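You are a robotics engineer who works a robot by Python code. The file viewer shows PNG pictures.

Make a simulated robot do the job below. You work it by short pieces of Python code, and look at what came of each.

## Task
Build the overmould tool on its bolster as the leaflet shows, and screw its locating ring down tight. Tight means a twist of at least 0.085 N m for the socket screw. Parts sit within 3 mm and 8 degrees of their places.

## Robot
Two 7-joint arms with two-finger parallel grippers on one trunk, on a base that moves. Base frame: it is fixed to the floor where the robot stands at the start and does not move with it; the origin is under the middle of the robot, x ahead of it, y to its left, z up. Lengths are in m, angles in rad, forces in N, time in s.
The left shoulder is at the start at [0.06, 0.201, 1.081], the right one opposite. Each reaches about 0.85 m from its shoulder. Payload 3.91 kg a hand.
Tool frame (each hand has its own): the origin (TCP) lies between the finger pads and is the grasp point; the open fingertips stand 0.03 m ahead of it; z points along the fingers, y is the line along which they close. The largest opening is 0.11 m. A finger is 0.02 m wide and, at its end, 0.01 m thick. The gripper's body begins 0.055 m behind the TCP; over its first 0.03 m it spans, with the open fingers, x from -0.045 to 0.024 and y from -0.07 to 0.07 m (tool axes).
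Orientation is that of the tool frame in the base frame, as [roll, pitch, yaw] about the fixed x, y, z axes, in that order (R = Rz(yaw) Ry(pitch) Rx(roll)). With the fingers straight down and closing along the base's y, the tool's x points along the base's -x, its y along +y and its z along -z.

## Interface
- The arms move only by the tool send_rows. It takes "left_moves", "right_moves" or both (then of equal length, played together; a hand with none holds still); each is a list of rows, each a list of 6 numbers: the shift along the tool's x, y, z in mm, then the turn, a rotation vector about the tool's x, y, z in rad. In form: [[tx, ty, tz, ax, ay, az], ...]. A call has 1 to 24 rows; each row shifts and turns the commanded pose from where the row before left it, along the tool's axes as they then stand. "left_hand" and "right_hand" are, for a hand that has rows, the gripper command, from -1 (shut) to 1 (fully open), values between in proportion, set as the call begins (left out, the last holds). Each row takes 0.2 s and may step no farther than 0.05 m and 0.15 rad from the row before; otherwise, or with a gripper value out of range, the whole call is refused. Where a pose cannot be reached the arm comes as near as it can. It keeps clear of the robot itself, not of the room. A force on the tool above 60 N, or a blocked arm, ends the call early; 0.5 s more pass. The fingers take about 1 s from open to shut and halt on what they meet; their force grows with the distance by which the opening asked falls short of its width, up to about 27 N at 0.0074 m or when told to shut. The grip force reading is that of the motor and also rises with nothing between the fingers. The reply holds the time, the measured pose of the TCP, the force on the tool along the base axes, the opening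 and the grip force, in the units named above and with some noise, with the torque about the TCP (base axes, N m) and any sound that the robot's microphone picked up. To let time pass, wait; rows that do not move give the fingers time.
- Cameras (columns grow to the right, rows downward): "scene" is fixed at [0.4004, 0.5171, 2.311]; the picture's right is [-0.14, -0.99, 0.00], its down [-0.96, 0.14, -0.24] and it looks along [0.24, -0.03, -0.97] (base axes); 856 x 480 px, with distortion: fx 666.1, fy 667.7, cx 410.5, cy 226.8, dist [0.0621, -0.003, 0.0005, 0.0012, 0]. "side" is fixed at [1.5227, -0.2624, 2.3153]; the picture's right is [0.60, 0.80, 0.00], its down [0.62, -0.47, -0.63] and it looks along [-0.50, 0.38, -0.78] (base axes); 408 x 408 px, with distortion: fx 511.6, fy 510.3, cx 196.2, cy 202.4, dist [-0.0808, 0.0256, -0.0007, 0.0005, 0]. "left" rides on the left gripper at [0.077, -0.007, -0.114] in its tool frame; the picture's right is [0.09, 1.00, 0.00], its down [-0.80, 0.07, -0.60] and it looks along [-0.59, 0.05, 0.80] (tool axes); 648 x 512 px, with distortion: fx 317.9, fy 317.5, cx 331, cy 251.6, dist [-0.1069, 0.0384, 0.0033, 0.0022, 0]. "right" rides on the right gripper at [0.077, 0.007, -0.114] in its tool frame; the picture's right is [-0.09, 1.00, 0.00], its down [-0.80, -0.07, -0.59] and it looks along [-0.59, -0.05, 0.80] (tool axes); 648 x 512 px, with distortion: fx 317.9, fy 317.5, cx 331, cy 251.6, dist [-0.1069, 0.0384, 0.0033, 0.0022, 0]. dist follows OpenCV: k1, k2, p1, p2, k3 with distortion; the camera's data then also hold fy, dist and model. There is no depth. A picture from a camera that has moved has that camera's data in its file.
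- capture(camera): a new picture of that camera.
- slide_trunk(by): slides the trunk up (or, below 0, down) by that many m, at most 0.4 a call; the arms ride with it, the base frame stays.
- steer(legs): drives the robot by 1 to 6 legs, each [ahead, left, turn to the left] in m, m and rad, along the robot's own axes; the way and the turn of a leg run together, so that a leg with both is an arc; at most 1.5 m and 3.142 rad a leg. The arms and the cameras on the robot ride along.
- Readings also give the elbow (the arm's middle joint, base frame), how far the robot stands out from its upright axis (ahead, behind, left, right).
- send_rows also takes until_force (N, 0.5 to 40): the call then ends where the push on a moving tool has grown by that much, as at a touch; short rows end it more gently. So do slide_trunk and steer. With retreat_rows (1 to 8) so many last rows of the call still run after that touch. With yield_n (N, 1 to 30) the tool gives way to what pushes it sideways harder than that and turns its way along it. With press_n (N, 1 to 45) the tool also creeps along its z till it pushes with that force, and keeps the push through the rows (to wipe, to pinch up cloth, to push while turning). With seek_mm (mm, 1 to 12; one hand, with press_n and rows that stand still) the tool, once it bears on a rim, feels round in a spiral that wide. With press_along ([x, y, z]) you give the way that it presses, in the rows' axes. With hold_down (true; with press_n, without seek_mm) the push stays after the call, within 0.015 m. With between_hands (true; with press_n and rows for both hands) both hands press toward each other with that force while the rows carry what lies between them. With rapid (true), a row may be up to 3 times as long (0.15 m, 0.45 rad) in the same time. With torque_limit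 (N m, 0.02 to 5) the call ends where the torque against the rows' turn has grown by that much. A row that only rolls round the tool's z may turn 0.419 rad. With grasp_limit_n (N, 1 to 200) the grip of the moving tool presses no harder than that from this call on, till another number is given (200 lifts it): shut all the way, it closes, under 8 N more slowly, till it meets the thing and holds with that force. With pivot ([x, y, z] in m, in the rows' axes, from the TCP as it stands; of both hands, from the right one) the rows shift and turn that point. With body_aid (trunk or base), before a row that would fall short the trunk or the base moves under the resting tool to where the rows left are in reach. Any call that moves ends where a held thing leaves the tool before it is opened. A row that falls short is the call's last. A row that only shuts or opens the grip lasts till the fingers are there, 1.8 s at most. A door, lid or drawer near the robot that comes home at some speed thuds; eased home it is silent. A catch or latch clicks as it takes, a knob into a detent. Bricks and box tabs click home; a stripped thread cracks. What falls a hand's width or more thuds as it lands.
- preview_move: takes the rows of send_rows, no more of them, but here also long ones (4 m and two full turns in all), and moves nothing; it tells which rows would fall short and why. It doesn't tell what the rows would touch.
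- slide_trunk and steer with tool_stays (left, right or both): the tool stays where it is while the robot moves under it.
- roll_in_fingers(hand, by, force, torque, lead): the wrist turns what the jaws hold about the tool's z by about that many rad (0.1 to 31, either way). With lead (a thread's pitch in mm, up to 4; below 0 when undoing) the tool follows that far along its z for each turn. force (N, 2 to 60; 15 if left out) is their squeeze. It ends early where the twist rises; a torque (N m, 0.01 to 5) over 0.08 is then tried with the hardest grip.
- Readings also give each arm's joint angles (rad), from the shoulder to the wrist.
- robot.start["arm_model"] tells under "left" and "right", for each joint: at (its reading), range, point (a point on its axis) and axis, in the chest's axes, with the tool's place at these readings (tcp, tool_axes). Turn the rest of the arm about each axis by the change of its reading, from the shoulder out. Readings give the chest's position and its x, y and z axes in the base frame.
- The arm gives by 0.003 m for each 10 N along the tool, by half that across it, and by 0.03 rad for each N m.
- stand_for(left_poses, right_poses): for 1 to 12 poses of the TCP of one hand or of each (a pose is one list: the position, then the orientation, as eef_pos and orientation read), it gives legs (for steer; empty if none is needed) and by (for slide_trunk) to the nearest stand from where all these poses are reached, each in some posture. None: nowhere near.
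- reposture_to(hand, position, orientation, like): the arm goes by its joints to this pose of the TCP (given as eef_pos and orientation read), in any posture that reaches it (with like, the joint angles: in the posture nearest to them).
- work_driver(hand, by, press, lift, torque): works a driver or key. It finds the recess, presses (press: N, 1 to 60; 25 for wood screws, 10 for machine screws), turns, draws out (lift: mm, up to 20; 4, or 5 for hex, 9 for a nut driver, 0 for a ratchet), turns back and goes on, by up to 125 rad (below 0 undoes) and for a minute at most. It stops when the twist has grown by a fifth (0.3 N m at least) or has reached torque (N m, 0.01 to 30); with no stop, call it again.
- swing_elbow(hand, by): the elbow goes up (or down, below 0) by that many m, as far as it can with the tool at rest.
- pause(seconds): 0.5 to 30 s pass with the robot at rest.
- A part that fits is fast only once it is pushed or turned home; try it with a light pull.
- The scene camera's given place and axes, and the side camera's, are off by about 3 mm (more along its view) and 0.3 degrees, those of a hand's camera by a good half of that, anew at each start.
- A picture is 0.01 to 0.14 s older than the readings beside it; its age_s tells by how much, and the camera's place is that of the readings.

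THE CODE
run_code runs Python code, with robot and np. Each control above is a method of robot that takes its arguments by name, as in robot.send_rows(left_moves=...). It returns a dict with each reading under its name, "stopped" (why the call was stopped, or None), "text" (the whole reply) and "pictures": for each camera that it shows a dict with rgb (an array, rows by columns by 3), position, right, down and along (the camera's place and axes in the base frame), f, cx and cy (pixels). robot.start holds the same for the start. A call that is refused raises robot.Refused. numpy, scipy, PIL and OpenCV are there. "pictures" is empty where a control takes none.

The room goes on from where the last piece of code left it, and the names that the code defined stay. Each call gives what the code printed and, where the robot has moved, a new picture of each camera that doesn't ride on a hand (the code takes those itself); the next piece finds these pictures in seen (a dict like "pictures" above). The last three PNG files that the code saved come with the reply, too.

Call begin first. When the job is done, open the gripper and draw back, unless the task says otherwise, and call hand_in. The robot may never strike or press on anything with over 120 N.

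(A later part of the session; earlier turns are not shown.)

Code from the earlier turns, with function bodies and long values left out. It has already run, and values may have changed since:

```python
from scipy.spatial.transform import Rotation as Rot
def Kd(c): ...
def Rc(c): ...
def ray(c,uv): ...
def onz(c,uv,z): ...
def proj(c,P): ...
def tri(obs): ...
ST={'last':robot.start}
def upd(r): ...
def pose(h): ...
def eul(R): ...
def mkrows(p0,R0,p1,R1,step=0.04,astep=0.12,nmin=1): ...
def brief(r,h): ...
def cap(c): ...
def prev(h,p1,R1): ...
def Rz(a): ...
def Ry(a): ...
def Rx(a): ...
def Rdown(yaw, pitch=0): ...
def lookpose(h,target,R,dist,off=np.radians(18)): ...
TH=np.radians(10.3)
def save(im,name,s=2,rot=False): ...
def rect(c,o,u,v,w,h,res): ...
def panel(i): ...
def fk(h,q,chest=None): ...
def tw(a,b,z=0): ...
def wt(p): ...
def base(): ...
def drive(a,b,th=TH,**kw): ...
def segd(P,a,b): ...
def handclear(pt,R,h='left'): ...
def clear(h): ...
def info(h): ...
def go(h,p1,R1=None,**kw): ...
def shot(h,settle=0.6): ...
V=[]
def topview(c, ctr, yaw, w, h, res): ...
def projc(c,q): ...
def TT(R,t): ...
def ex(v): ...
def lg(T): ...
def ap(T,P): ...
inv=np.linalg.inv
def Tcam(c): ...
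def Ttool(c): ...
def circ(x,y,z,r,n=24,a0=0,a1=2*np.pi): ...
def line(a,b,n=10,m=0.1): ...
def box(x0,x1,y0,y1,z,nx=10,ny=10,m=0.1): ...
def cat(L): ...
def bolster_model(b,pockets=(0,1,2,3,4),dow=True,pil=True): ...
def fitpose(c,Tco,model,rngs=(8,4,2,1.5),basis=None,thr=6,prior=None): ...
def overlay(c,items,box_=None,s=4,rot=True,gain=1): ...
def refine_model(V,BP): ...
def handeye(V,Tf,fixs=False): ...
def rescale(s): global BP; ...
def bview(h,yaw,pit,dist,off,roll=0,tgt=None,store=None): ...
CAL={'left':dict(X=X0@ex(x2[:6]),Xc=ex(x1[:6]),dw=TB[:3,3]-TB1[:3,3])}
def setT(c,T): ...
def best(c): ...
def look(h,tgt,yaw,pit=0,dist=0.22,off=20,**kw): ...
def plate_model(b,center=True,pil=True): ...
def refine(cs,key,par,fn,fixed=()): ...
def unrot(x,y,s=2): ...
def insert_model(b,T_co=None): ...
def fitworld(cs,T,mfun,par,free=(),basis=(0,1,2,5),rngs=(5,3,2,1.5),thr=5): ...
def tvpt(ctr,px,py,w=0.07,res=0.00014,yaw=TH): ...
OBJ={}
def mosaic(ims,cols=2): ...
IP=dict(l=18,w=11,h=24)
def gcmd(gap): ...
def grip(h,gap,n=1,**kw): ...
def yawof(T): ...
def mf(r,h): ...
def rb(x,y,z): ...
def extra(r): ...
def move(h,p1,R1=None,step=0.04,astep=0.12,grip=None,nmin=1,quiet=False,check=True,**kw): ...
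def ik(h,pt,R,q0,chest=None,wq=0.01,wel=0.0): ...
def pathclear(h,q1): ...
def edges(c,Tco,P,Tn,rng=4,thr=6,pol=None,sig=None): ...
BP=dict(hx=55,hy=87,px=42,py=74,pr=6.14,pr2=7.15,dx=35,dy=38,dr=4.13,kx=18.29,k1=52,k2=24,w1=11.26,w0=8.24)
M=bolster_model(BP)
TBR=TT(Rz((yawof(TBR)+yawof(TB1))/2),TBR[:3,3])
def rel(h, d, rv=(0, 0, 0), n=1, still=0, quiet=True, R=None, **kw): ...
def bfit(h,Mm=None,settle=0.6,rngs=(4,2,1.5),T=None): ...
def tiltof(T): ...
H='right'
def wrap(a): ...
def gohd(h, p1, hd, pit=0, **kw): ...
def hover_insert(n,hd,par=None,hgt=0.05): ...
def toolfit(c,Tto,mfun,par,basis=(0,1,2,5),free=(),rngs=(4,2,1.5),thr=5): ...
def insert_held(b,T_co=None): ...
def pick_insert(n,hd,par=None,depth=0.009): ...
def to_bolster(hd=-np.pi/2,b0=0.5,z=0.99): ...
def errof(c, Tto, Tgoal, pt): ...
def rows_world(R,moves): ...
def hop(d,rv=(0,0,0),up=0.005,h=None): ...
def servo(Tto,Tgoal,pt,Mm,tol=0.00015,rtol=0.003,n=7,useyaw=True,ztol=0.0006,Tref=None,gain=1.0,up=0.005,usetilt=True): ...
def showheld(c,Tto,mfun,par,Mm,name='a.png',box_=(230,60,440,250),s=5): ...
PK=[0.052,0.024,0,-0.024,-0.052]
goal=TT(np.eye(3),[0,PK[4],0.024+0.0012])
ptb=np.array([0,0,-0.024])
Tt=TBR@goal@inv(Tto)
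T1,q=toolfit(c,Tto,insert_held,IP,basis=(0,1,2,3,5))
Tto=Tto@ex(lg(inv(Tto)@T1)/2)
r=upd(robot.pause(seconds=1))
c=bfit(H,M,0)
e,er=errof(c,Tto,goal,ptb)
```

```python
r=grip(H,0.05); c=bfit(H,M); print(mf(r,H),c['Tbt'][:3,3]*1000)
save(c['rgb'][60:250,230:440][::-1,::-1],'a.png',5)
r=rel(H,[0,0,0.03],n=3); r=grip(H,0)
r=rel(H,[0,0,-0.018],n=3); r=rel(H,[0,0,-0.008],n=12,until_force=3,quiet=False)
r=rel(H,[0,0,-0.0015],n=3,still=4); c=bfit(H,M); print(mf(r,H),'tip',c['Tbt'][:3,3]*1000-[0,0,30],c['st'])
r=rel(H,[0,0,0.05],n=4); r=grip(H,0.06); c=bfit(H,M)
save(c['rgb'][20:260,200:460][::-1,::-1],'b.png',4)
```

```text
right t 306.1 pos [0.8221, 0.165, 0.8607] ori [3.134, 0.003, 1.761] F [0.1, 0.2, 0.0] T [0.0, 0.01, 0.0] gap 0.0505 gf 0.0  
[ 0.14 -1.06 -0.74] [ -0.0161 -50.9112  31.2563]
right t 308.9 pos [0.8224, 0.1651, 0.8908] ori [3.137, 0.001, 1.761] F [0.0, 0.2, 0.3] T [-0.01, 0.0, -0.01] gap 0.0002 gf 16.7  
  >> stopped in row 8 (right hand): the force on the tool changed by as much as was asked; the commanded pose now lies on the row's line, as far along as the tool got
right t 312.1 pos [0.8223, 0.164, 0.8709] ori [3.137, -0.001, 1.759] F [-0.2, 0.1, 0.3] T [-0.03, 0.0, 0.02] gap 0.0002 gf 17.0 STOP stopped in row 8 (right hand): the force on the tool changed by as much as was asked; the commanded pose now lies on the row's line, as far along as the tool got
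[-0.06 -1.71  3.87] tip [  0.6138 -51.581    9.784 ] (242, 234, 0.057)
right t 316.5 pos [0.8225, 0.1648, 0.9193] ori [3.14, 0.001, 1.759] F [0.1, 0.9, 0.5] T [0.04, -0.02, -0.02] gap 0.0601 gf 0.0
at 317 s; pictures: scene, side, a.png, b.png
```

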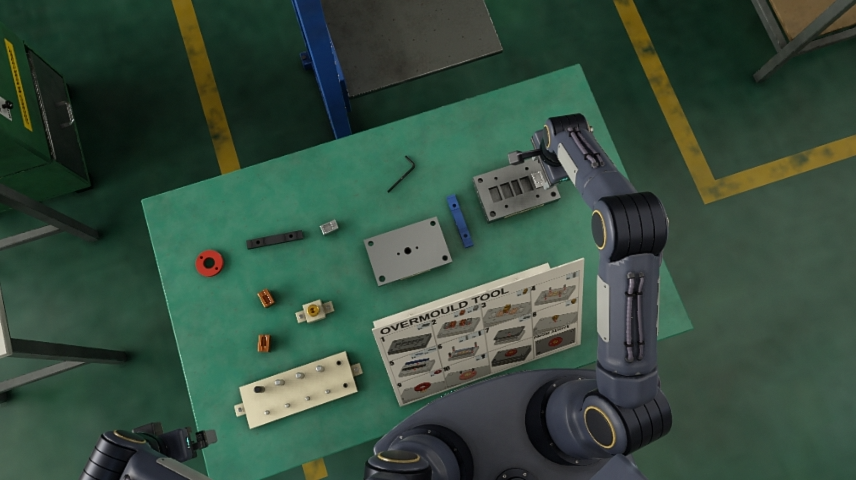

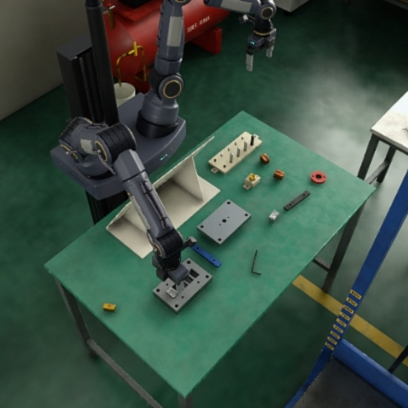

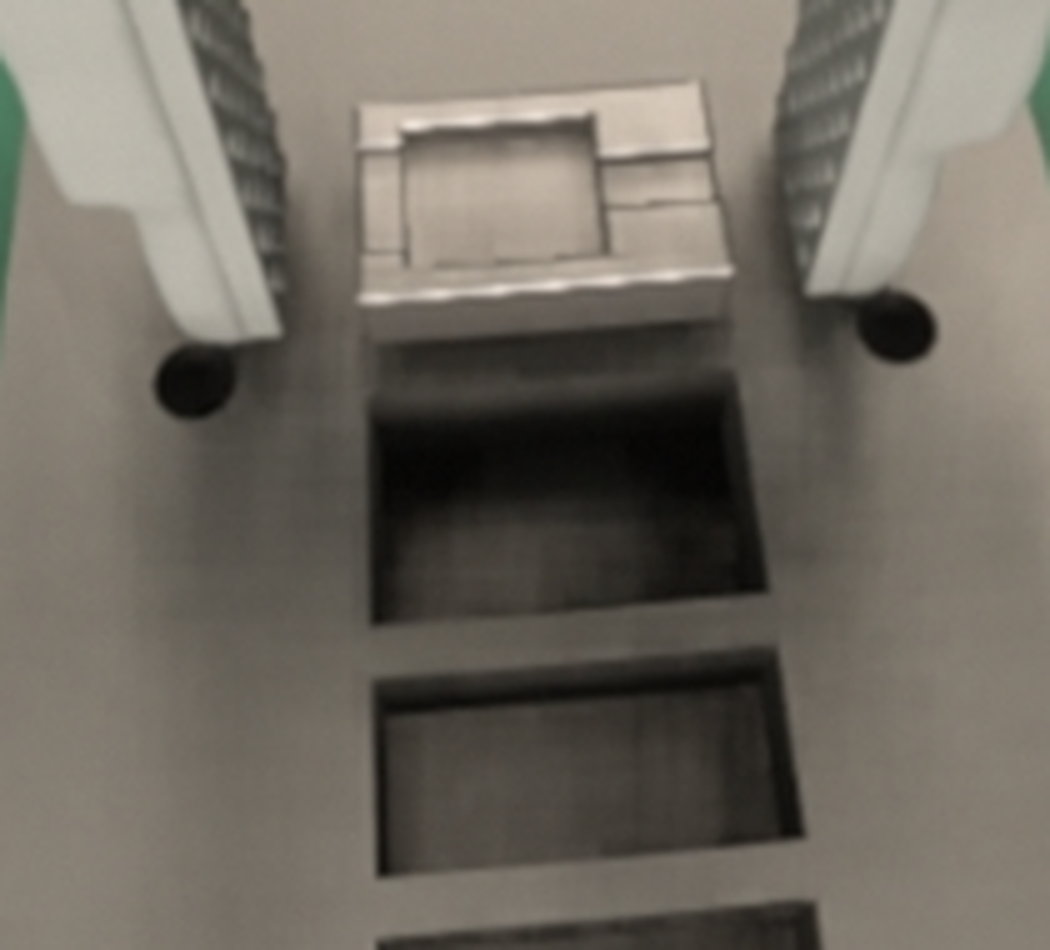

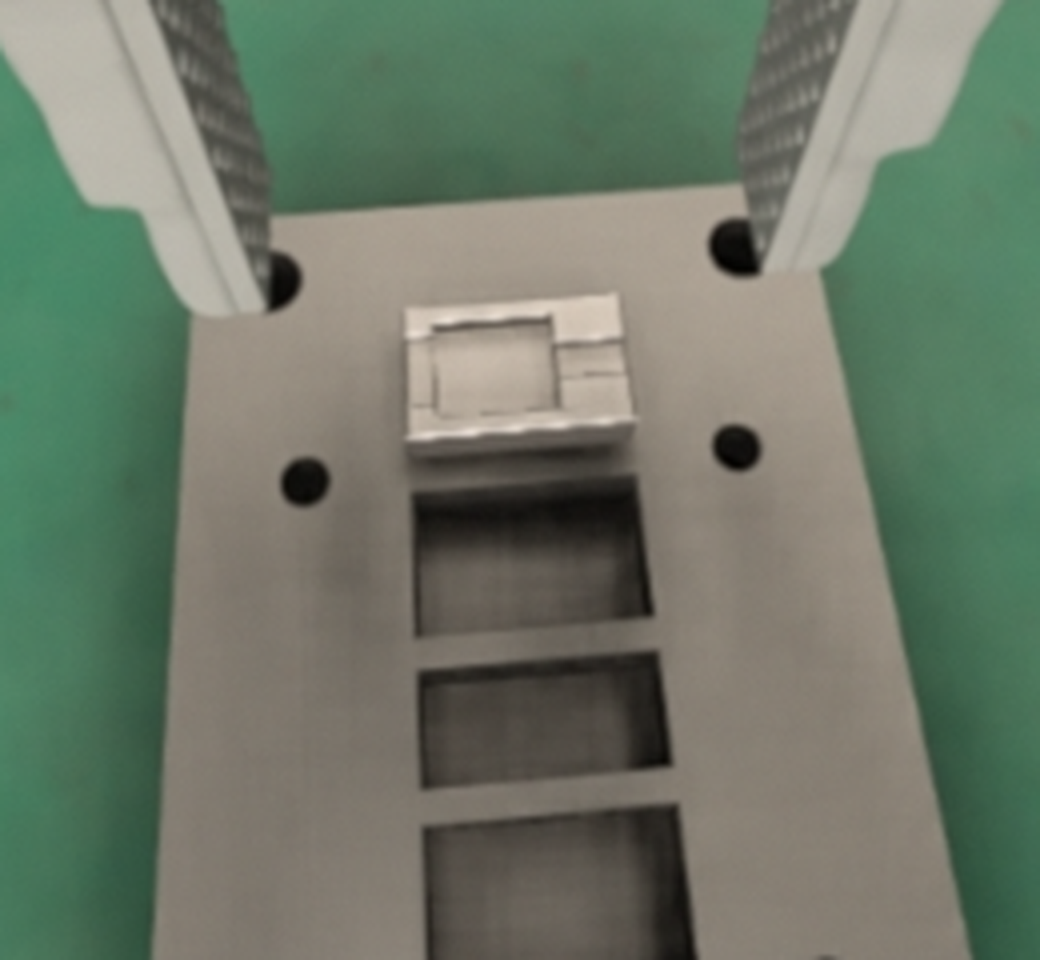

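```python
def floor_model(d):
    return cat([box(-0.01829,0.01829,y-w,y+w,-d,12,8,0.02) for y,w in [(0.052,0.01126),(0.024,0.01126),(0,0.00824),(-0.024,0.01126),(-0.052,0.01126)]])[0]
c=V[4]; c['Tcb'],st=fitpose(c,c['Tcb'],M,rngs=(2,1.5))
save(overlay(c,[(c['Tcb'],floor_model(0.014))],s=6,gain=1.8),'b.png',1)
r=gohd(H,tw(0.40,0.40,0.99),0); r=drive(-0.15,0.72)
c=hover_insert('steel2',wrap(yawof(OBJ['steel2'])-np.pi/2-TH))
```

```text
base [-0.1456  0.7226] hd 0.0052 stop None t 322.7 trunk [-0.584, 0.006]
fit [0.7811 0.6544 0.8245 1.8615] yaw(t) 96.4 {} n 52 good 42 med 0.2
right q [-0.29, 1.26, -0.03, 0.979, -0.361, 1.033, 0.374] elbow(t) [0.2207 0.5724 1.2656] tcp(t) [0.459  0.7008 0.9028] trunk 0.006 clear [0.109 0.126 0.163]
at 325 s; pictures: scene, side, b.png, a.png
```

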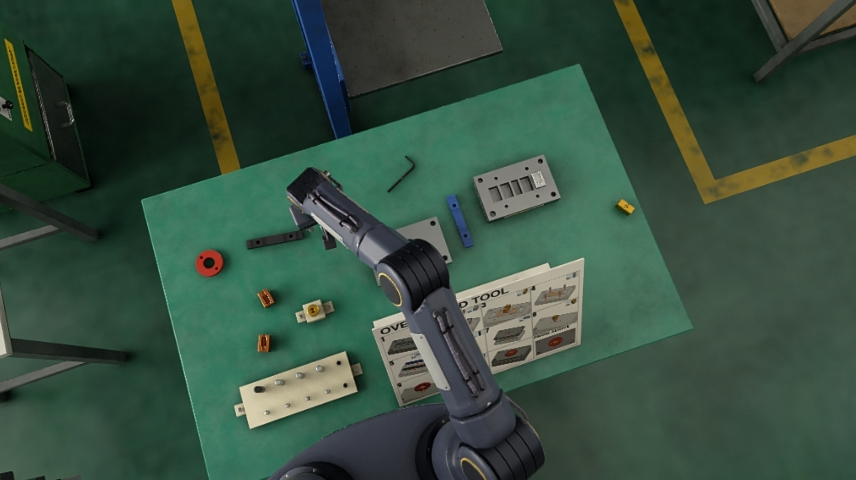

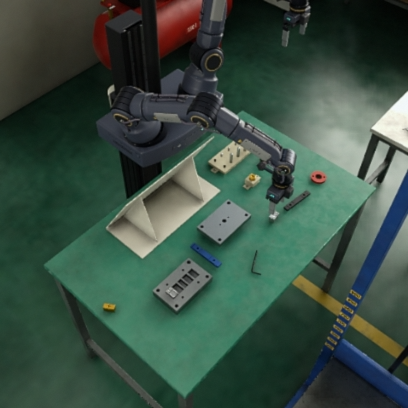

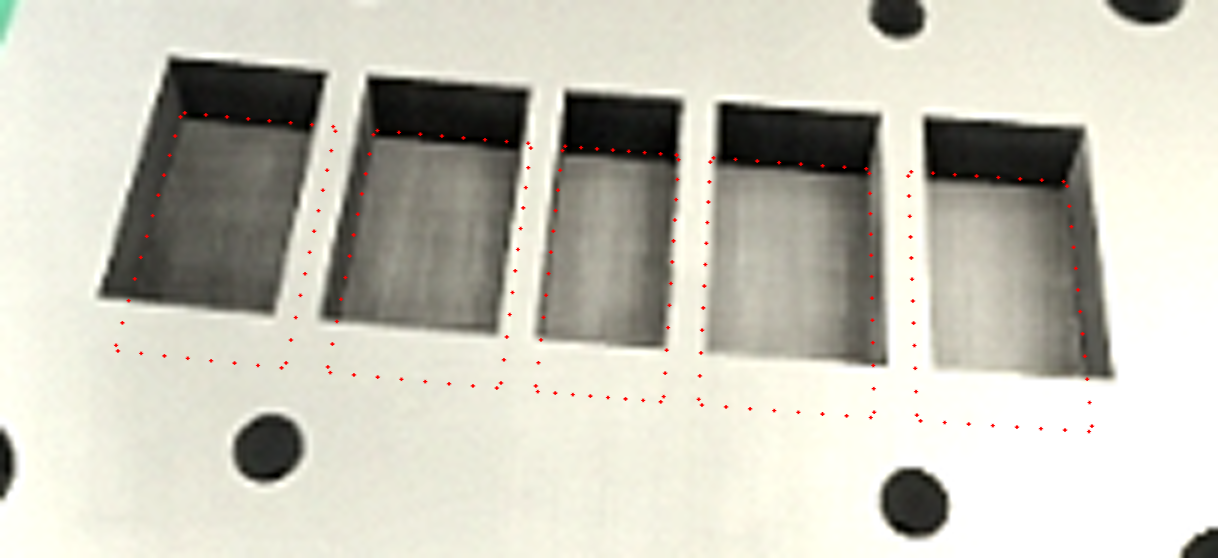

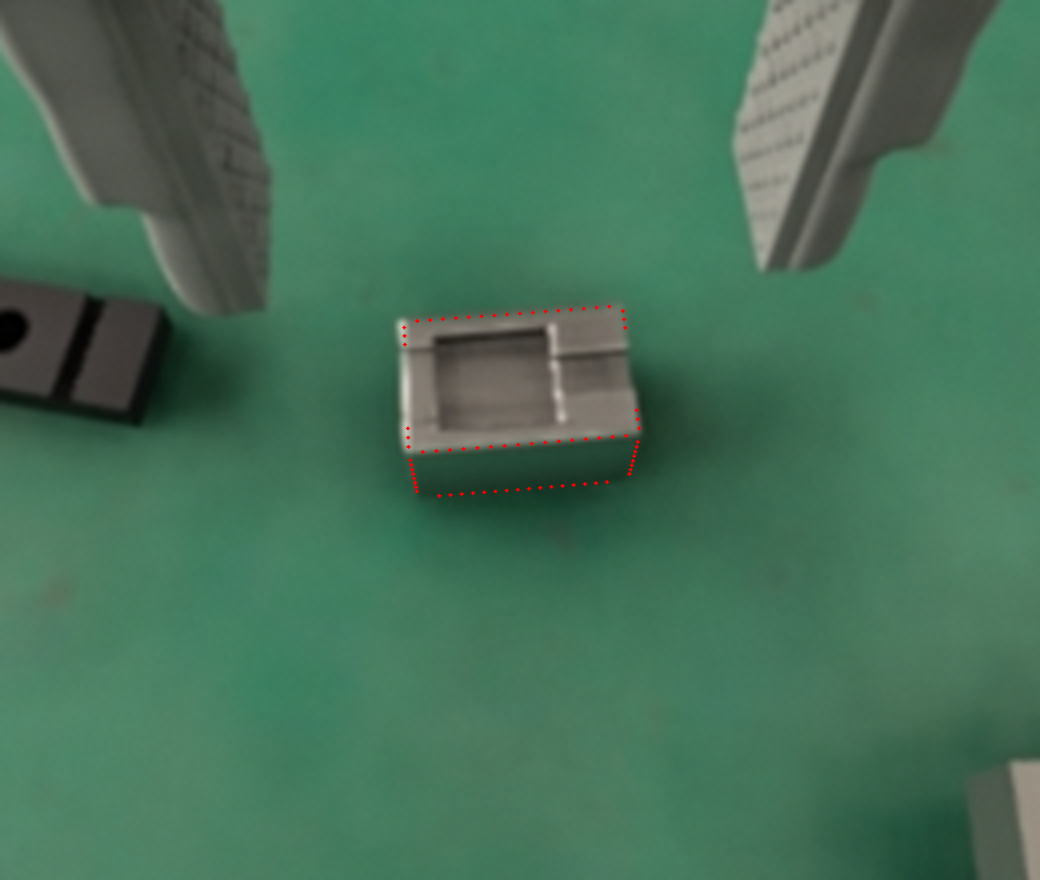

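```python
r=grip(H,0.052)
Tto0,Tto,ch=pick_insert('steel2',wrap(yawof(OBJ['steel2'])-np.pi/2-TH),depth=0.008)
to_bolster()
MB=lambda pk,**k: bolster_model(BP,pk,**k)
def touch_z(Tto,xy,Mm,hguess=0.025):
    g=TT(np.eye(3),[xy[0],xy[1],hguess+0.003]); Tt=TBR@g@inv(Tto)
    r=go(H,Tt[:3,3]+[0,0,0.04],Tt[:3,:3],quiet=True); r=move(H,Tt[:3,3],Tt[:3,:3],step=0.012,quiet=True)
    r=rel(H,[0,0,-0.007],n=12,until_force=2.5)
    if not r['stopped']: raise Exception('no touch')
    r=rel(H,[0,0,-0.001],n=2,still=5); c=bfit(H,Mm,0.5); print('F',mf(r,H),c['st'],'tcp height',c['Tbt'][2,3]*1000,'obj top',(c['Tbt']@Tto)[2,3]*1000)
    r=rel(H,[0,0,0.006],n=2)
    return c
Mm=MB((0,1,2,3))
c=touch_z(Tto,(0.006,PK[0]),Mm)
for bs in [(0,1,2,3,5),(0,1,2,5)]: T1,q=toolfit(c,Tto,insert_held,IP,basis=bs); print(T1[:3,3]*1000,lg(inv(Tto)@T1)[3:])
showheld(c,Tto,insert_held,IP,Mm)
```

```text
right t 325.3 pos [0.7826, 0.6569, 0.903] ori [-3.14, -0.003, -2.849] F [-0.7, 0.3, -0.2] T [-0.02, -0.03, 0.01] gap 0.052 gf 0.1  
fit [0.7814 0.6539 0.8245 1.8639] yaw(t) 96.5 {} n 57 good 44 med 0.12
offset mm [  0.7049   1.643  -34.819 ]
right t 329.4 pos [0.7805, 0.654, 0.8459] ori [-3.14, 0.006, -2.848] F [0.3, -0.6, 2.4] T [0.03, 0.0, 0.01] gap 0.0356 gf 26.4  
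right t 331.4 pos [0.7799, 0.6543, 0.9166] ori [-3.138, 0.002, -2.849] F [0.1, 0.3, -1.8] T [0.01, -0.02, -0.02] gap 0.0356 gf 26.9  
prior [-0.9598  0.     22.3612]
fit [ 0.0004 -0.0004  0.0195  0.0005] yaw(t) 79.6 {} n 78 good 68 med 0.09
held [ 0.4161 -0.3792 19.488 ] [ 0.0004 -0.      0.0012]
base [-0.1566  0.4992] hd 0.0012 stop None t 338.2 trunk [-0.584, 0.006]
right q [-0.426, 0.915, -0.41, 1.356, -0.026, 0.972, 1.749] elbow(t) [0.1485 0.3308 1.3711] tcp(t) [0.403  0.3786 0.989 ] trunk 0.006 clear [0.183 0.168 0.115]
  >> stopped in row 4 (right hand): the force on the tool changed by as much as was asked; the commanded pose now lies on the row's line, as far along as the tool got
F [-0.33  0.03  0.33] (194, 176, 0.065) tcp height 46.61115307296741 obj top 27.122557504919385
fit [-0.0002 -0.      0.0212  0.0108] yaw(t) 79.4 {} n 78 good 72 med 0.18
[-0.1724 -0.0048 21.2193] [-0.0102  0.      0.0037]
fit [-0.0006 -0.      0.0219  0.0005] yaw(t) 79.5 {} n 78 good 69 med 0.18
[-0.5792 -0.0136 21.9386] [ 0.     -0.      0.0032]
at 345 s; pictures: scene, side, a.png
```

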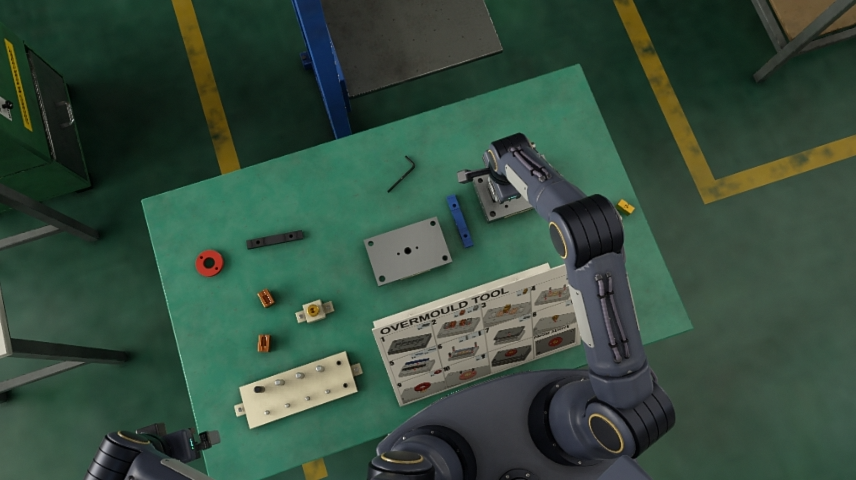

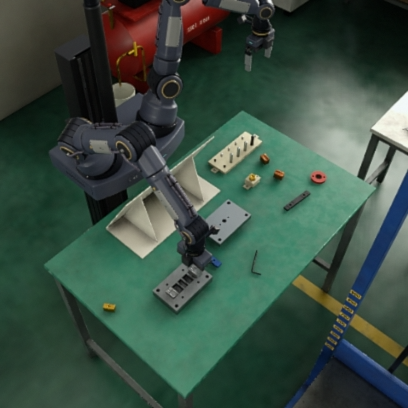

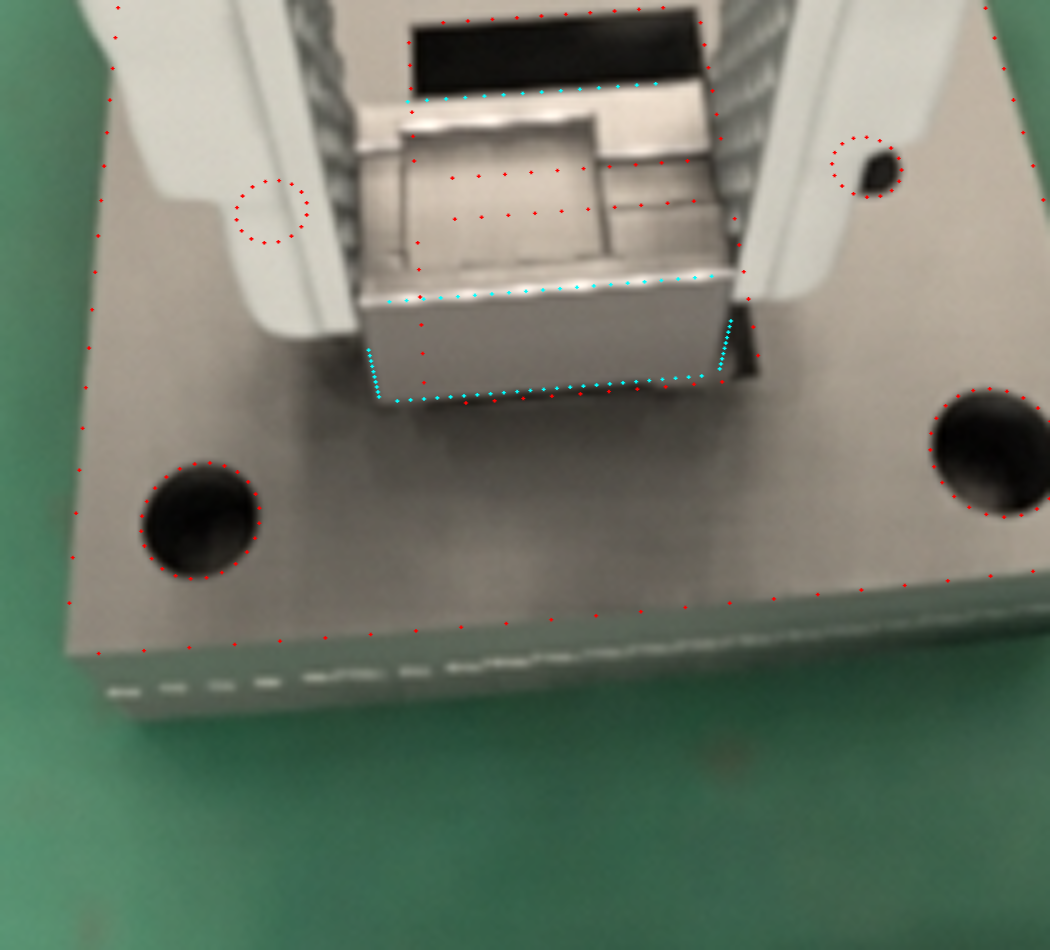

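```python
IP=dict(l=18,w=11,h=24.3)
Tto[2,3]=0.0206; Tto[:3,:3]=Tto0[:3,:3]; Tto,q=toolfit(c,Tto,insert_held,IP,basis=(0,1,5)); print(Tto[:3,3]*1000)
def lower(Tto,goal,pt,Mm,dist,uf=8,first=0.005,tipmin=0.0008,Tref=None):
    r=rel(H,[0,0,-first],n=int(first/0.0005),until_force=uf,yield_n=2)
    c=bfit(H,Mm,T=Tref); e,er=errof(c,Tto,goal,pt); print('first',mf(ST['last'],H),(e*1000).round(2),er.round(4))
    if r['stopped']: return c,e,False
    d=min(dist+e[2],c['Tbt'][2,3]-0.03-tipmin)
    r=rel(H,[0,0,-d],n=min(24,int(d/0.001)+1),until_force=uf,yield_n=2)
    c=bfit(H,Mm,T=Tref); e,er=errof(c,Tto,goal,pt); print('second',mf(ST['last'],H),(e*1000).round(2),er.round(4),'tip',round(c['Tbt'][2,3]*1000-30,2))
    return c,e,True
def place_insert(k,Tto,Mm,par):
    goal=TT(np.eye(3),[0,PK[k],0.026+0.0015]); ptb=np.array([0,0,-0.026])
    Tt=TBR@goal@inv(Tto); p0=pose(H)[0]
    if np.linalg.norm(p0[:2]-Tt[:2,3])>0.01: r=go(H,Tt[:3,3]+[0,0,0.04],Tt[:3,:3],quiet=True); c=bfit(H,Mm); e,er=errof(c,Tto,goal,ptb); rel(H,TBR[:3,:3]@(np.array([0,0,0.012])-e),n=3)
    c,e=servo(Tto,goal,ptb,Mm,tol=0.0003,rtol=0.012,n=7,gain=0.6,ztol=0.001)
    c,e,ok=lower(Tto,goal,ptb,Mm,0.0185)
    showheld(c,Tto,insert_held,par,Mm); return c,e
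c,e=place_insert(0,Tto,Mm,IP)
```

```text
fit [ 0.     -0.0002  0.0206  0.    ] yaw(t) 80.0 {} n 78 good 59 med 0.27
[ 0.0074 -0.1835 20.6   ]
0 (184, 174, 0.067) e mm [ 5.16 -0.17  3.72] rot [-0.001  -0.0002 -0.0048]
1 (177, 168, 0.062) e mm [-0.1   1.31  0.16] rot [-0.0009  0.0012 -0.0052]
2 (183, 176, 0.072) e mm [ 0.01 -0.51 -0.37] rot [ 0.0001 -0.0003 -0.0047]
3 (183, 175, 0.059) e mm [-0.27 -0.04  0.03] rot [-0.0004  0.0006 -0.0047]
first [ 0.06  0.55 -1.41] [-0.41  0.01 -4.84] [-0.0007 -0.0006 -0.0051]
second [ 0.07  0.54 -0.64] [ -0.18   0.05 -17.48] [-0.0005  0.0008 -0.0051] tip 0.62
at 358 s; pictures: scene, side, a.png
```

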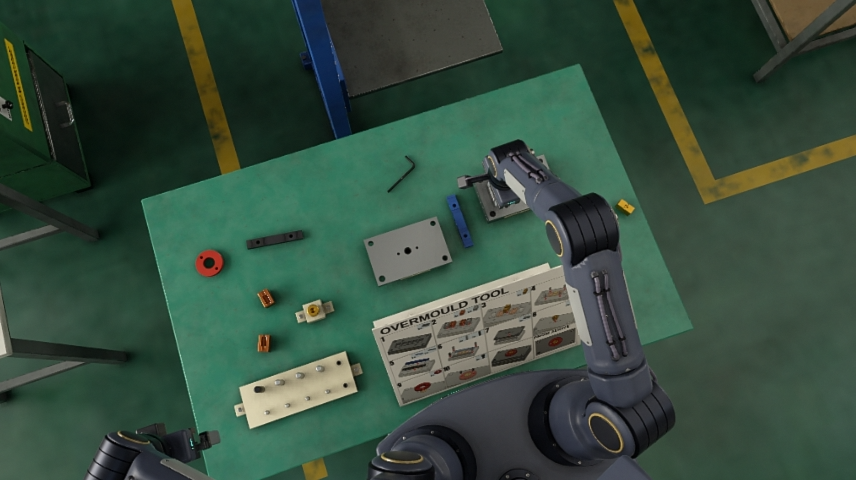

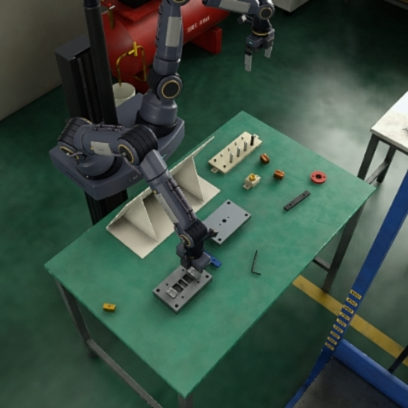

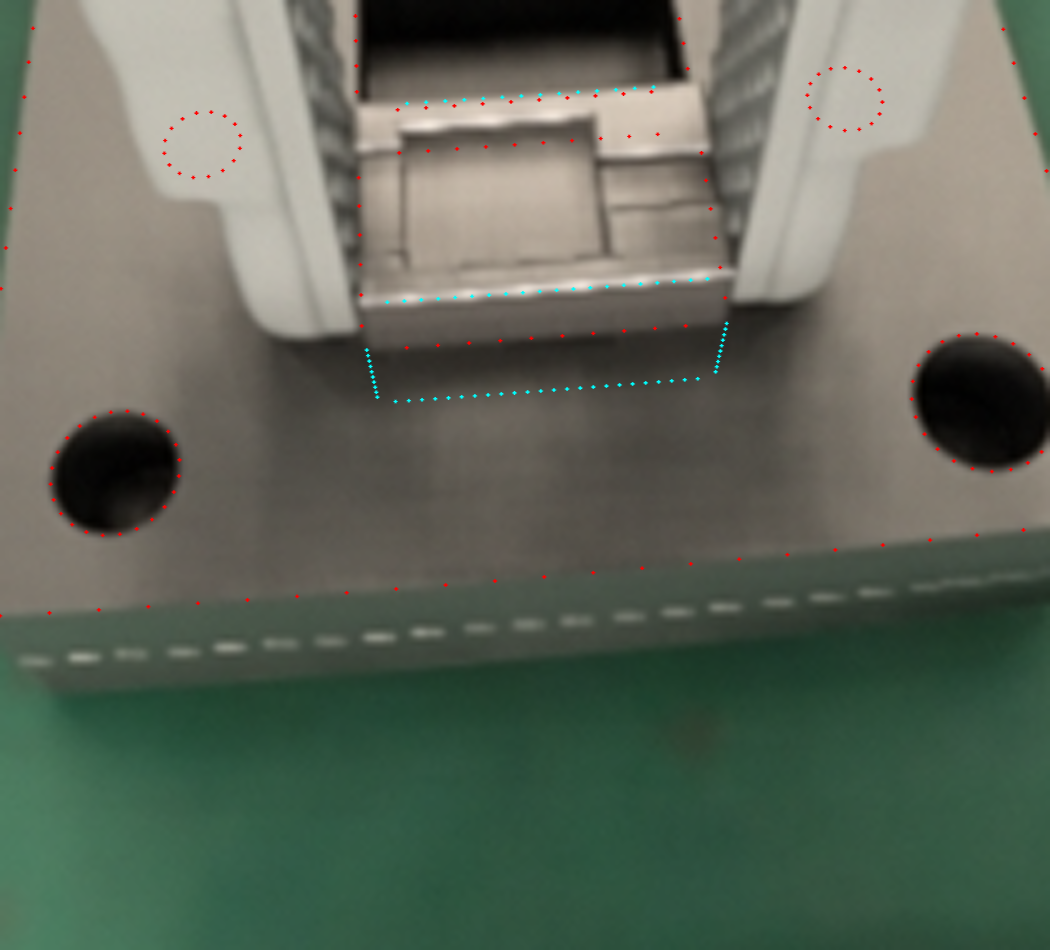

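```python
def release(gap,up=0.06):
    r=grip(H,gap); r=rel(H,[0,0,up],n=max(2,int(up/0.012)))
release(0.052)
for n in ('cu1','cu2','gold'):
    if n in OBJ: OBJ[n][2,3]=0.826
r=gohd(H,tw(0.40,0.40,0.99),0); r=drive(-0.15,0.73)
r=gohd(H,tw(0.37,0.80,0.99),1.2)
c=hover_insert('cu1',wrap(yawof(OBJ['cu1'])-np.pi/2-TH))
```

```text
right t 358.4 pos [0.8025, 0.2663, 0.8589] ori [3.137, 0.005, 1.753] F [0.5, -0.1, -0.1] T [0.0, 0.06, 0.02] gap 0.0522 gf 0.1  
base [-0.145   0.7305] hd -0.0008 stop None t 365.1 trunk [-0.584, 0.006]
fit [ 0.6387  0.8127  0.826  -2.7548] yaw(t) -168.1 {} n 63 good 47 med 0.3
right q [-0.478, 1.332, 0.298, 1.105, -0.682, 1.044, -0.754] elbow(t) [0.2065 0.6396 1.2649] tcp(t) [0.3444 0.8783 0.9058] trunk 0.006 clear [0.113 0.113 0.181]
at 370 s; pictures: scene, side, a.png
```

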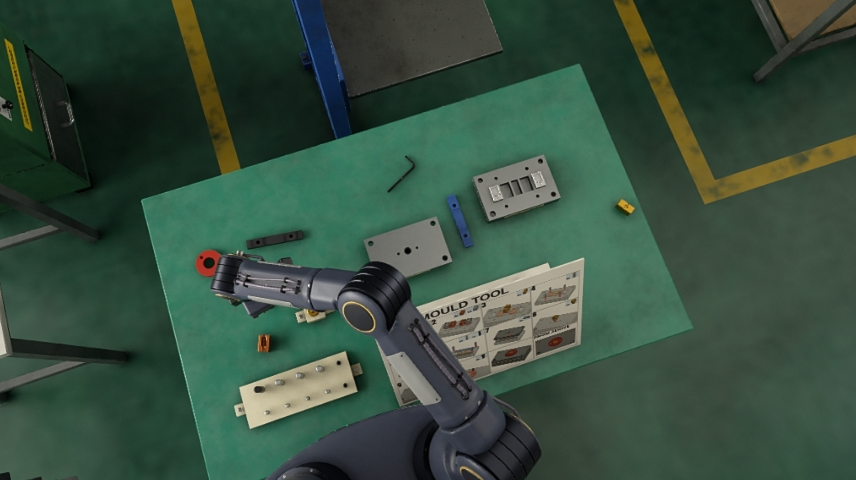

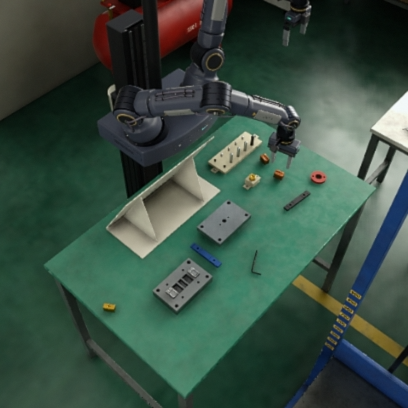

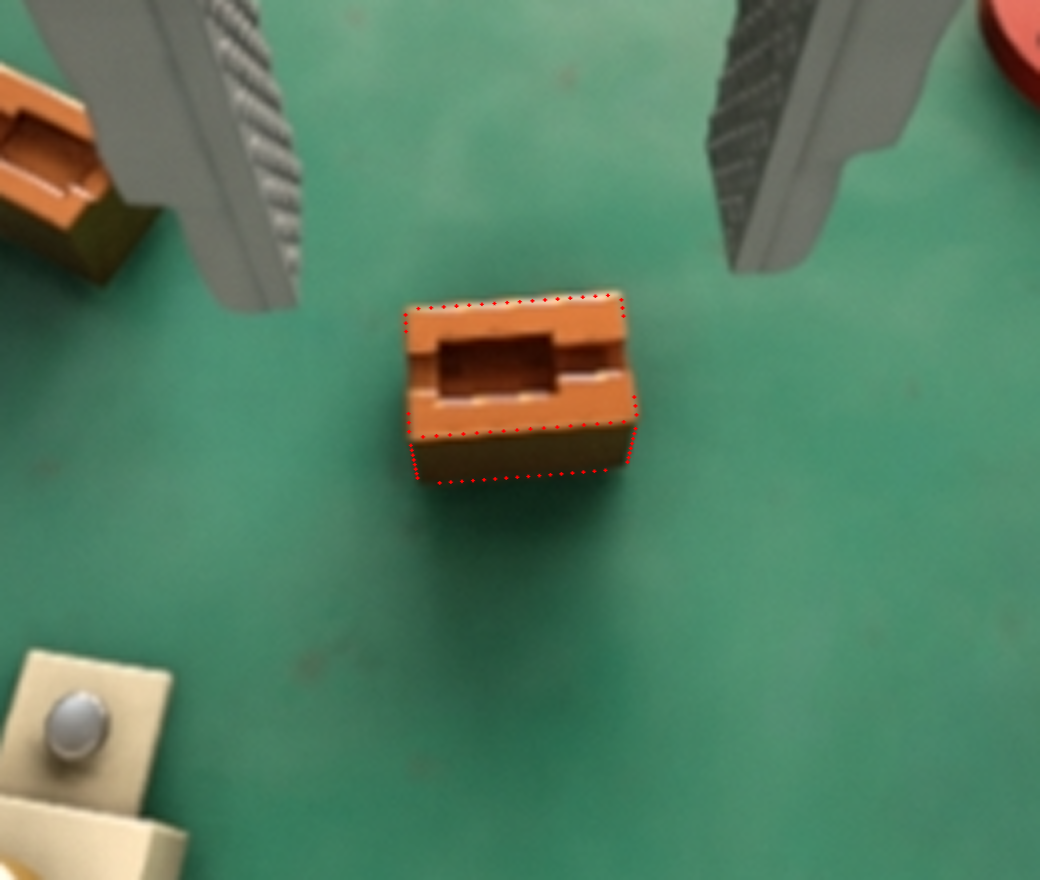

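```python
def held_insert(Tto0,ch,par):
    T=Tto0.copy(); T,q=toolfit(ch,T,insert_held,par,basis=(0,1)); print('in hand',T[:3,3]*1000); return T
Tto0,Tto,ch=pick_insert('cu1',wrap(yawof(OBJ['cu1'])-np.pi/2-TH),depth=0.0085)
Tto=held_insert(Tto0,ch,IP)
to_bolster()
Mm=MB((1,2,3))
def place_insert(k,Tto,Mm,par,dotouch=True):
    if dotouch:
        c=touch_z(Tto,(0.005,PK[k]),Mm,0.026); Tto=Tto.copy(); Tto[2,3]=c['Tbt'][2,3]-0.026
        Tto,q=toolfit(c,Tto,insert_held,par,basis=(0,1)); print('in hand',Tto[:3,3]*1000)
    goal=TT(np.eye(3),[0,PK[k],0.026+0.0015]); ptb=np.array([0,0,-0.026])
    c,e=servo(Tto,goal,ptb,Mm,tol=0.0003,rtol=0.012,n=8,gain=0.6,ztol=0.001)
    c,e,ok=lower(Tto,goal,ptb,Mm,0.0185)
    showheld(c,Tto,insert_held,par,Mm); return c,e
c,e=place_insert(3,Tto,Mm,IP)
```

```text
fit [ 0.6384  0.8114  0.826  -2.7529] yaw(t) -168.0 {} n 61 good 40 med 0.26
offset mm [ -0.3124  -1.8935 -33.7074]
right t 373.5 pos [0.6384, 0.8124, 0.8475] ori [3.14, -0.004, -1.186] F [0.9, 0.2, 0.3] T [0.01, 0.0, 0.0] gap 0.0354 gf 26.9  
right t 375.4 pos [0.6387, 0.8111, 0.9162] ori [3.14, -0.008, -1.185] F [0.4, -0.1, -1.4] T [-0.04, -0.02, 0.03] gap 0.0354 gf 26.4  
prior [ 0.0226  0.     21.0895]
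fit [-0.     -0.0007  0.0188  0.0215] yaw(t) 79.7 {} n 78 good 68 med 0.09
held [-0.0411 -0.6589 18.8234] [-0.0195 -0.     -0.    ]
fit [-0.0013 -0.0004  0.0211  0.    ] yaw(t) 79.7 {} n 78 good 59 med 0.46
in hand [-1.3407 -0.4185 21.0895]
base [-0.1501  0.4978] hd -0.0018 stop None t 385.6 trunk [-0.585, 0.005]
right q [-0.442, 0.918, -0.424, 1.36, -0.021, 0.972, 1.749] elbow(t) [0.1511 0.3356 1.3767] tcp(t) [0.4044 0.3789 0.9896] trunk 0.005 clear [0.182 0.17  0.116]
  >> stopped in row 9 (right hand): the force on the tool changed by as much as was asked; the commanded pose now lies on the row's line, as far along as the tool got
F [0.97 0.5  2.09] (171, 165, 0.071) tcp height 46.801773656116595 obj top 25.709309404435135
fit [-0.0012 -0.0001  0.0208  0.    ] yaw(t) 79.7 {} n 78 good 46 med 0.31
in hand [-1.2282 -0.1021 20.8018]
0 (175, 166, 0.066) e mm [7.18 1.76 2.33] rot [ 0.0002 -0.0049  0.007 ]
1 (179, 170, 0.063) e mm [-1.4   0.54  0.74] rot [ 0.0079 -0.0048 -0.002 ]
2 (189, 175, 0.086) e mm [-0.62 -0.27  0.55] rot [-0.0008 -0.0031 -0.0021]
3 (184, 177, 0.066) e mm [ 0.62 -0.12 -0.03] rot [-0.0005 -0.0006 -0.0021]
4 (190, 176, 0.081) e mm [-0.15 -0.36  0.25] rot [-0.0004 -0.0028 -0.002 ]
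5 (189, 177, 0.08) e mm [ 0.03 -0.28 -0.1 ] rot [-0.0003 -0.0022 -0.0021]
first [ 0.15  0.3  -1.41] [-0.13 -0.03 -5.04] [-0.0011 -0.0016 -0.002 ]
second [-1.53 -0.09 -0.25] [  0.2    0.14 -17.54] [-0.0014  0.0009 -0.0021] tip 0.76
at 411 s; pictures: scene, side, a.png
```

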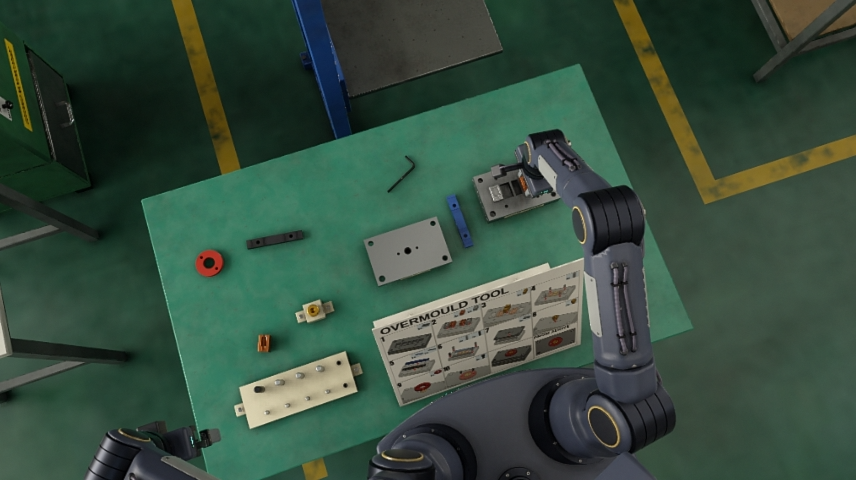

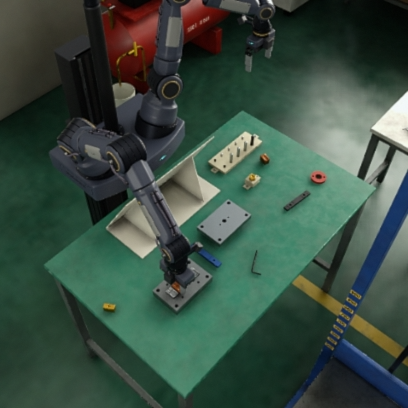

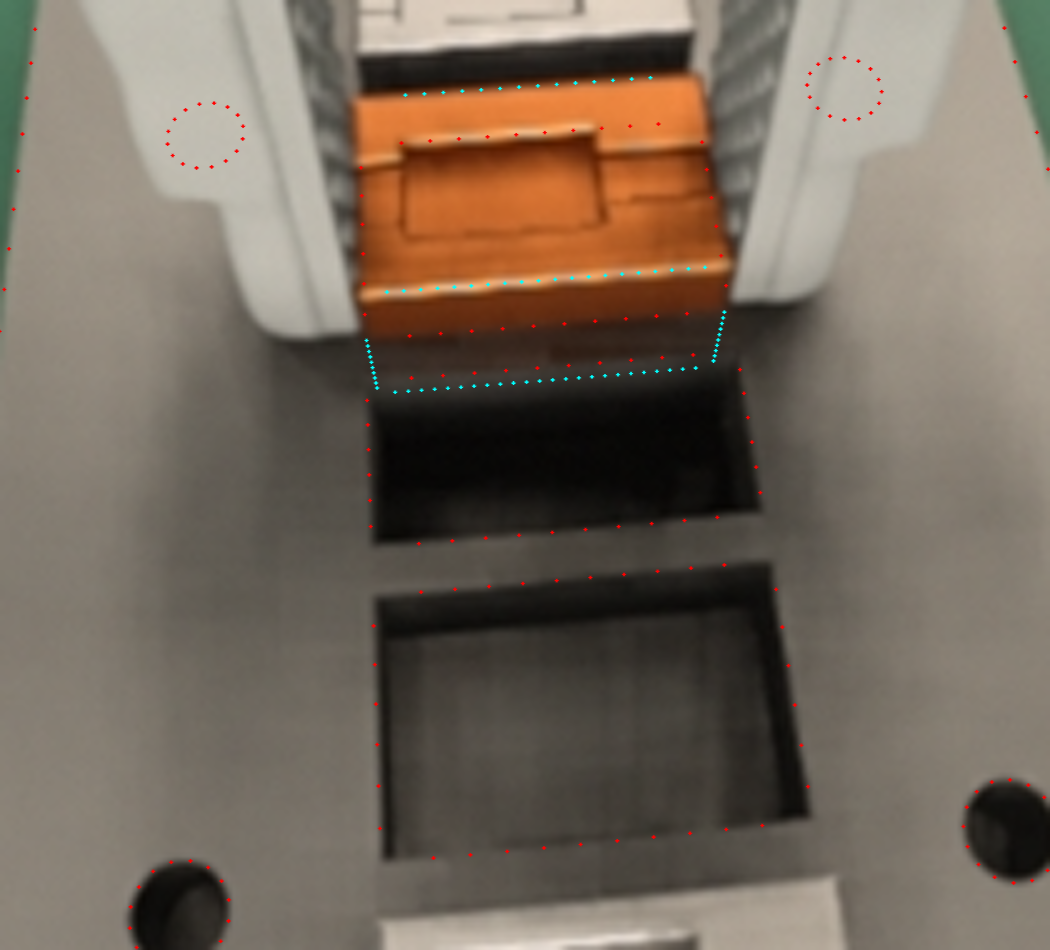

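```python
release(0.052)
r=gohd(H,tw(0.40,0.40,0.99),0); r=drive(-0.15,0.73)
r=gohd(H,tw(0.34,0.82,0.99),1.2)
c=hover_insert('cu2',wrap(yawof(OBJ['cu2'])+np.pi/2-TH))
```

```text
right t 411.6 pos [0.8167, 0.1931, 0.8598] ori [3.141, 0.004, 1.751] F [-0.6, -0.4, -0.2] T [0.01, -0.02, -0.05] gap 0.052 gf 0.1  
base [-0.1523  0.7308] hd -0.0058 stop None t 418.4 trunk [-0.585, 0.005]
fit [ 0.5395  0.8233  0.826  -0.1558] yaw(t) -19.2 {} n 62 good 55 med 0.21
right q [-0.677, 1.255, 0.188, 1.347, -0.571, 0.883, -0.038] elbow(t) [0.1576 0.6808 1.3063] tcp(t) [0.248  0.9079 0.9042] trunk 0.005 clear [0.152 0.137 0.143]
at 423 s; pictures: scene, side, a.png
```

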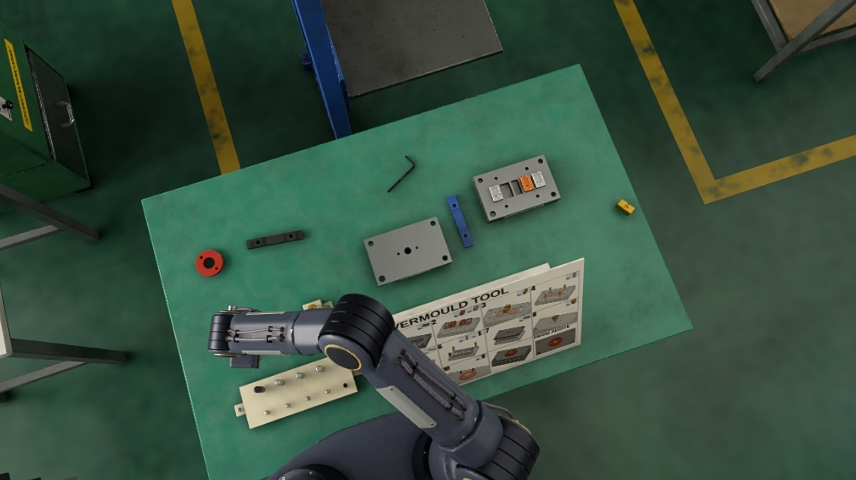

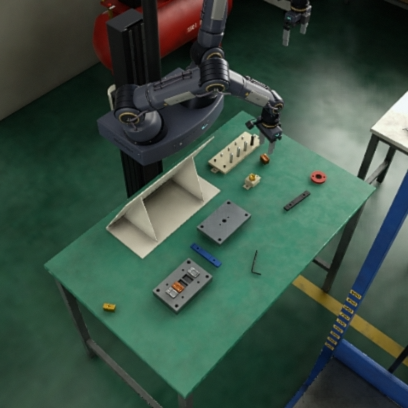

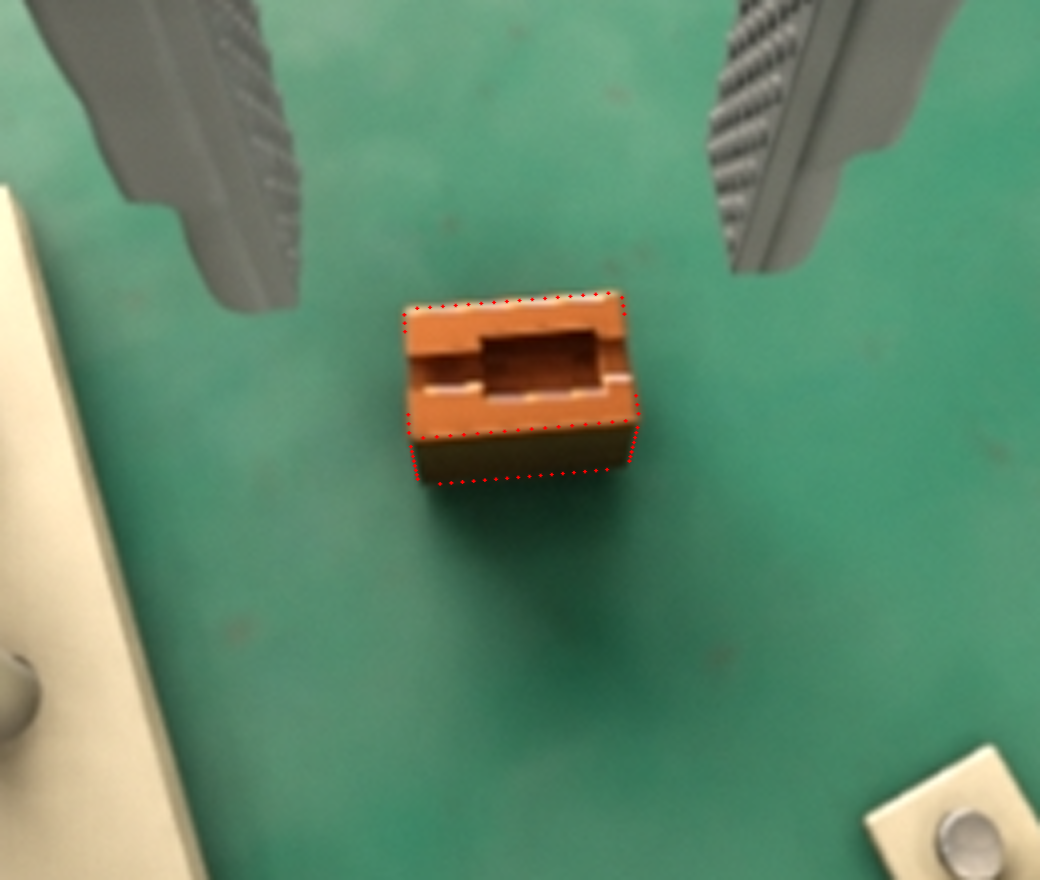

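```python
Tto0,Tto,ch=pick_insert('cu2',wrap(yawof(OBJ['cu2'])+np.pi/2-TH),depth=0.0085)
Tto=held_insert(Tto0,ch,IP)
to_bolster(np.pi/2)
Mm=MB((1,2))
c,e=place_insert(1,Tto,Mm,IP)
```

```text
fit [ 0.5411  0.8233  0.826  -0.1627] yaw(t) -19.6 {} n 60 good 53 med 0.18
offset mm [  0.0746  -1.4551 -33.7899]
right t 427.2 pos [0.5414, 0.8247, 0.8485] ori [3.14, -0.002, -1.728] F [-1.1, 1.4, -0.1] T [0.02, 0.02, -0.01] gap 0.0353 gf 26.7  
right t 429.2 pos [0.5417, 0.8235, 0.9183] ori [3.138, -0.002, -1.728] F [0.4, -1.0, -2.4] T [0.02, 0.01, 0.0] gap 0.0353 gf 26.9  
prior [ 0.6147  0.     22.4796]
fit [ 0.0012 -0.      0.0214 -0.0077] yaw(t) -100.3 {} n 78 good 78 med 0.17
held [ 1.2444 -0.0272 21.3594] [ 0.0069 -0.      0.0003]
fit [ 0.0007 -0.0001  0.0225 -0.    ] yaw(t) -100.3 {} n 78 good 74 med 0.06
in hand [ 0.7092 -0.0549 22.4796]
base [-0.1492  0.5032] hd 0.0042 stop None t 435.4 trunk [-0.585, 0.005]
right q [-0.038, 0.902, 0.251, 1.34, -0.627, 1.075, -1.021] elbow(t) [0.1755 0.2409 1.3408] tcp(t) [0.4158 0.3833 0.9877] trunk 0.005 clear [0.16  0.168 0.128]
  >> stopped in row 9 (right hand): the force on the tool changed by as much as was asked; the commanded pose now lies on the row's line, as far along as the tool got
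F [-0.63  0.17  1.66] (141, 132, 0.063) tcp height 48.33099402228679 obj top 25.853258739087075
fit [ 0.0009 -0.0001  0.0223 -0.    ] yaw(t) -100.3 {} n 67 good 52 med 0.26
in hand [ 0.919 -0.05  22.331]
0 (154, 138, 0.067) e mm [ 3.65 -3.62  3.38] rot [-0.0011 -0.0036 -0.0012]
1 (152, 146, 0.058) e mm [0.97 0.15 0.38] rot [-0.0014 -0.003  -0.0014]
2 (157, 151, 0.071) e mm [-0.39  0.59  0.07] rot [-0.0016 -0.0054 -0.001 ]
3 (151, 142, 0.069) e mm [ 0.62  0.04 -0.64] rot [-0.0014 -0.0014 -0.0011]
4 (153, 144, 0.072) e mm [0.44 0.32 0.24] rot [-0.0014 -0.0034 -0.0011]
5 (152, 140, 0.071) e mm [ 0.12 -0.07  0.06] rot [-0.0015 -0.0035 -0.0011]
first [ 0.05 -0.24 -1.39] [-0.26 -0.05 -5.1 ] [-0.003  -0.0045 -0.0009]
second [1.26 0.43 2.44] [ -0.17  -0.41 -17.38] [-0.     -0.0036 -0.0014] tip 2.45
at 461 s; pictures: scene, side, a.png
```

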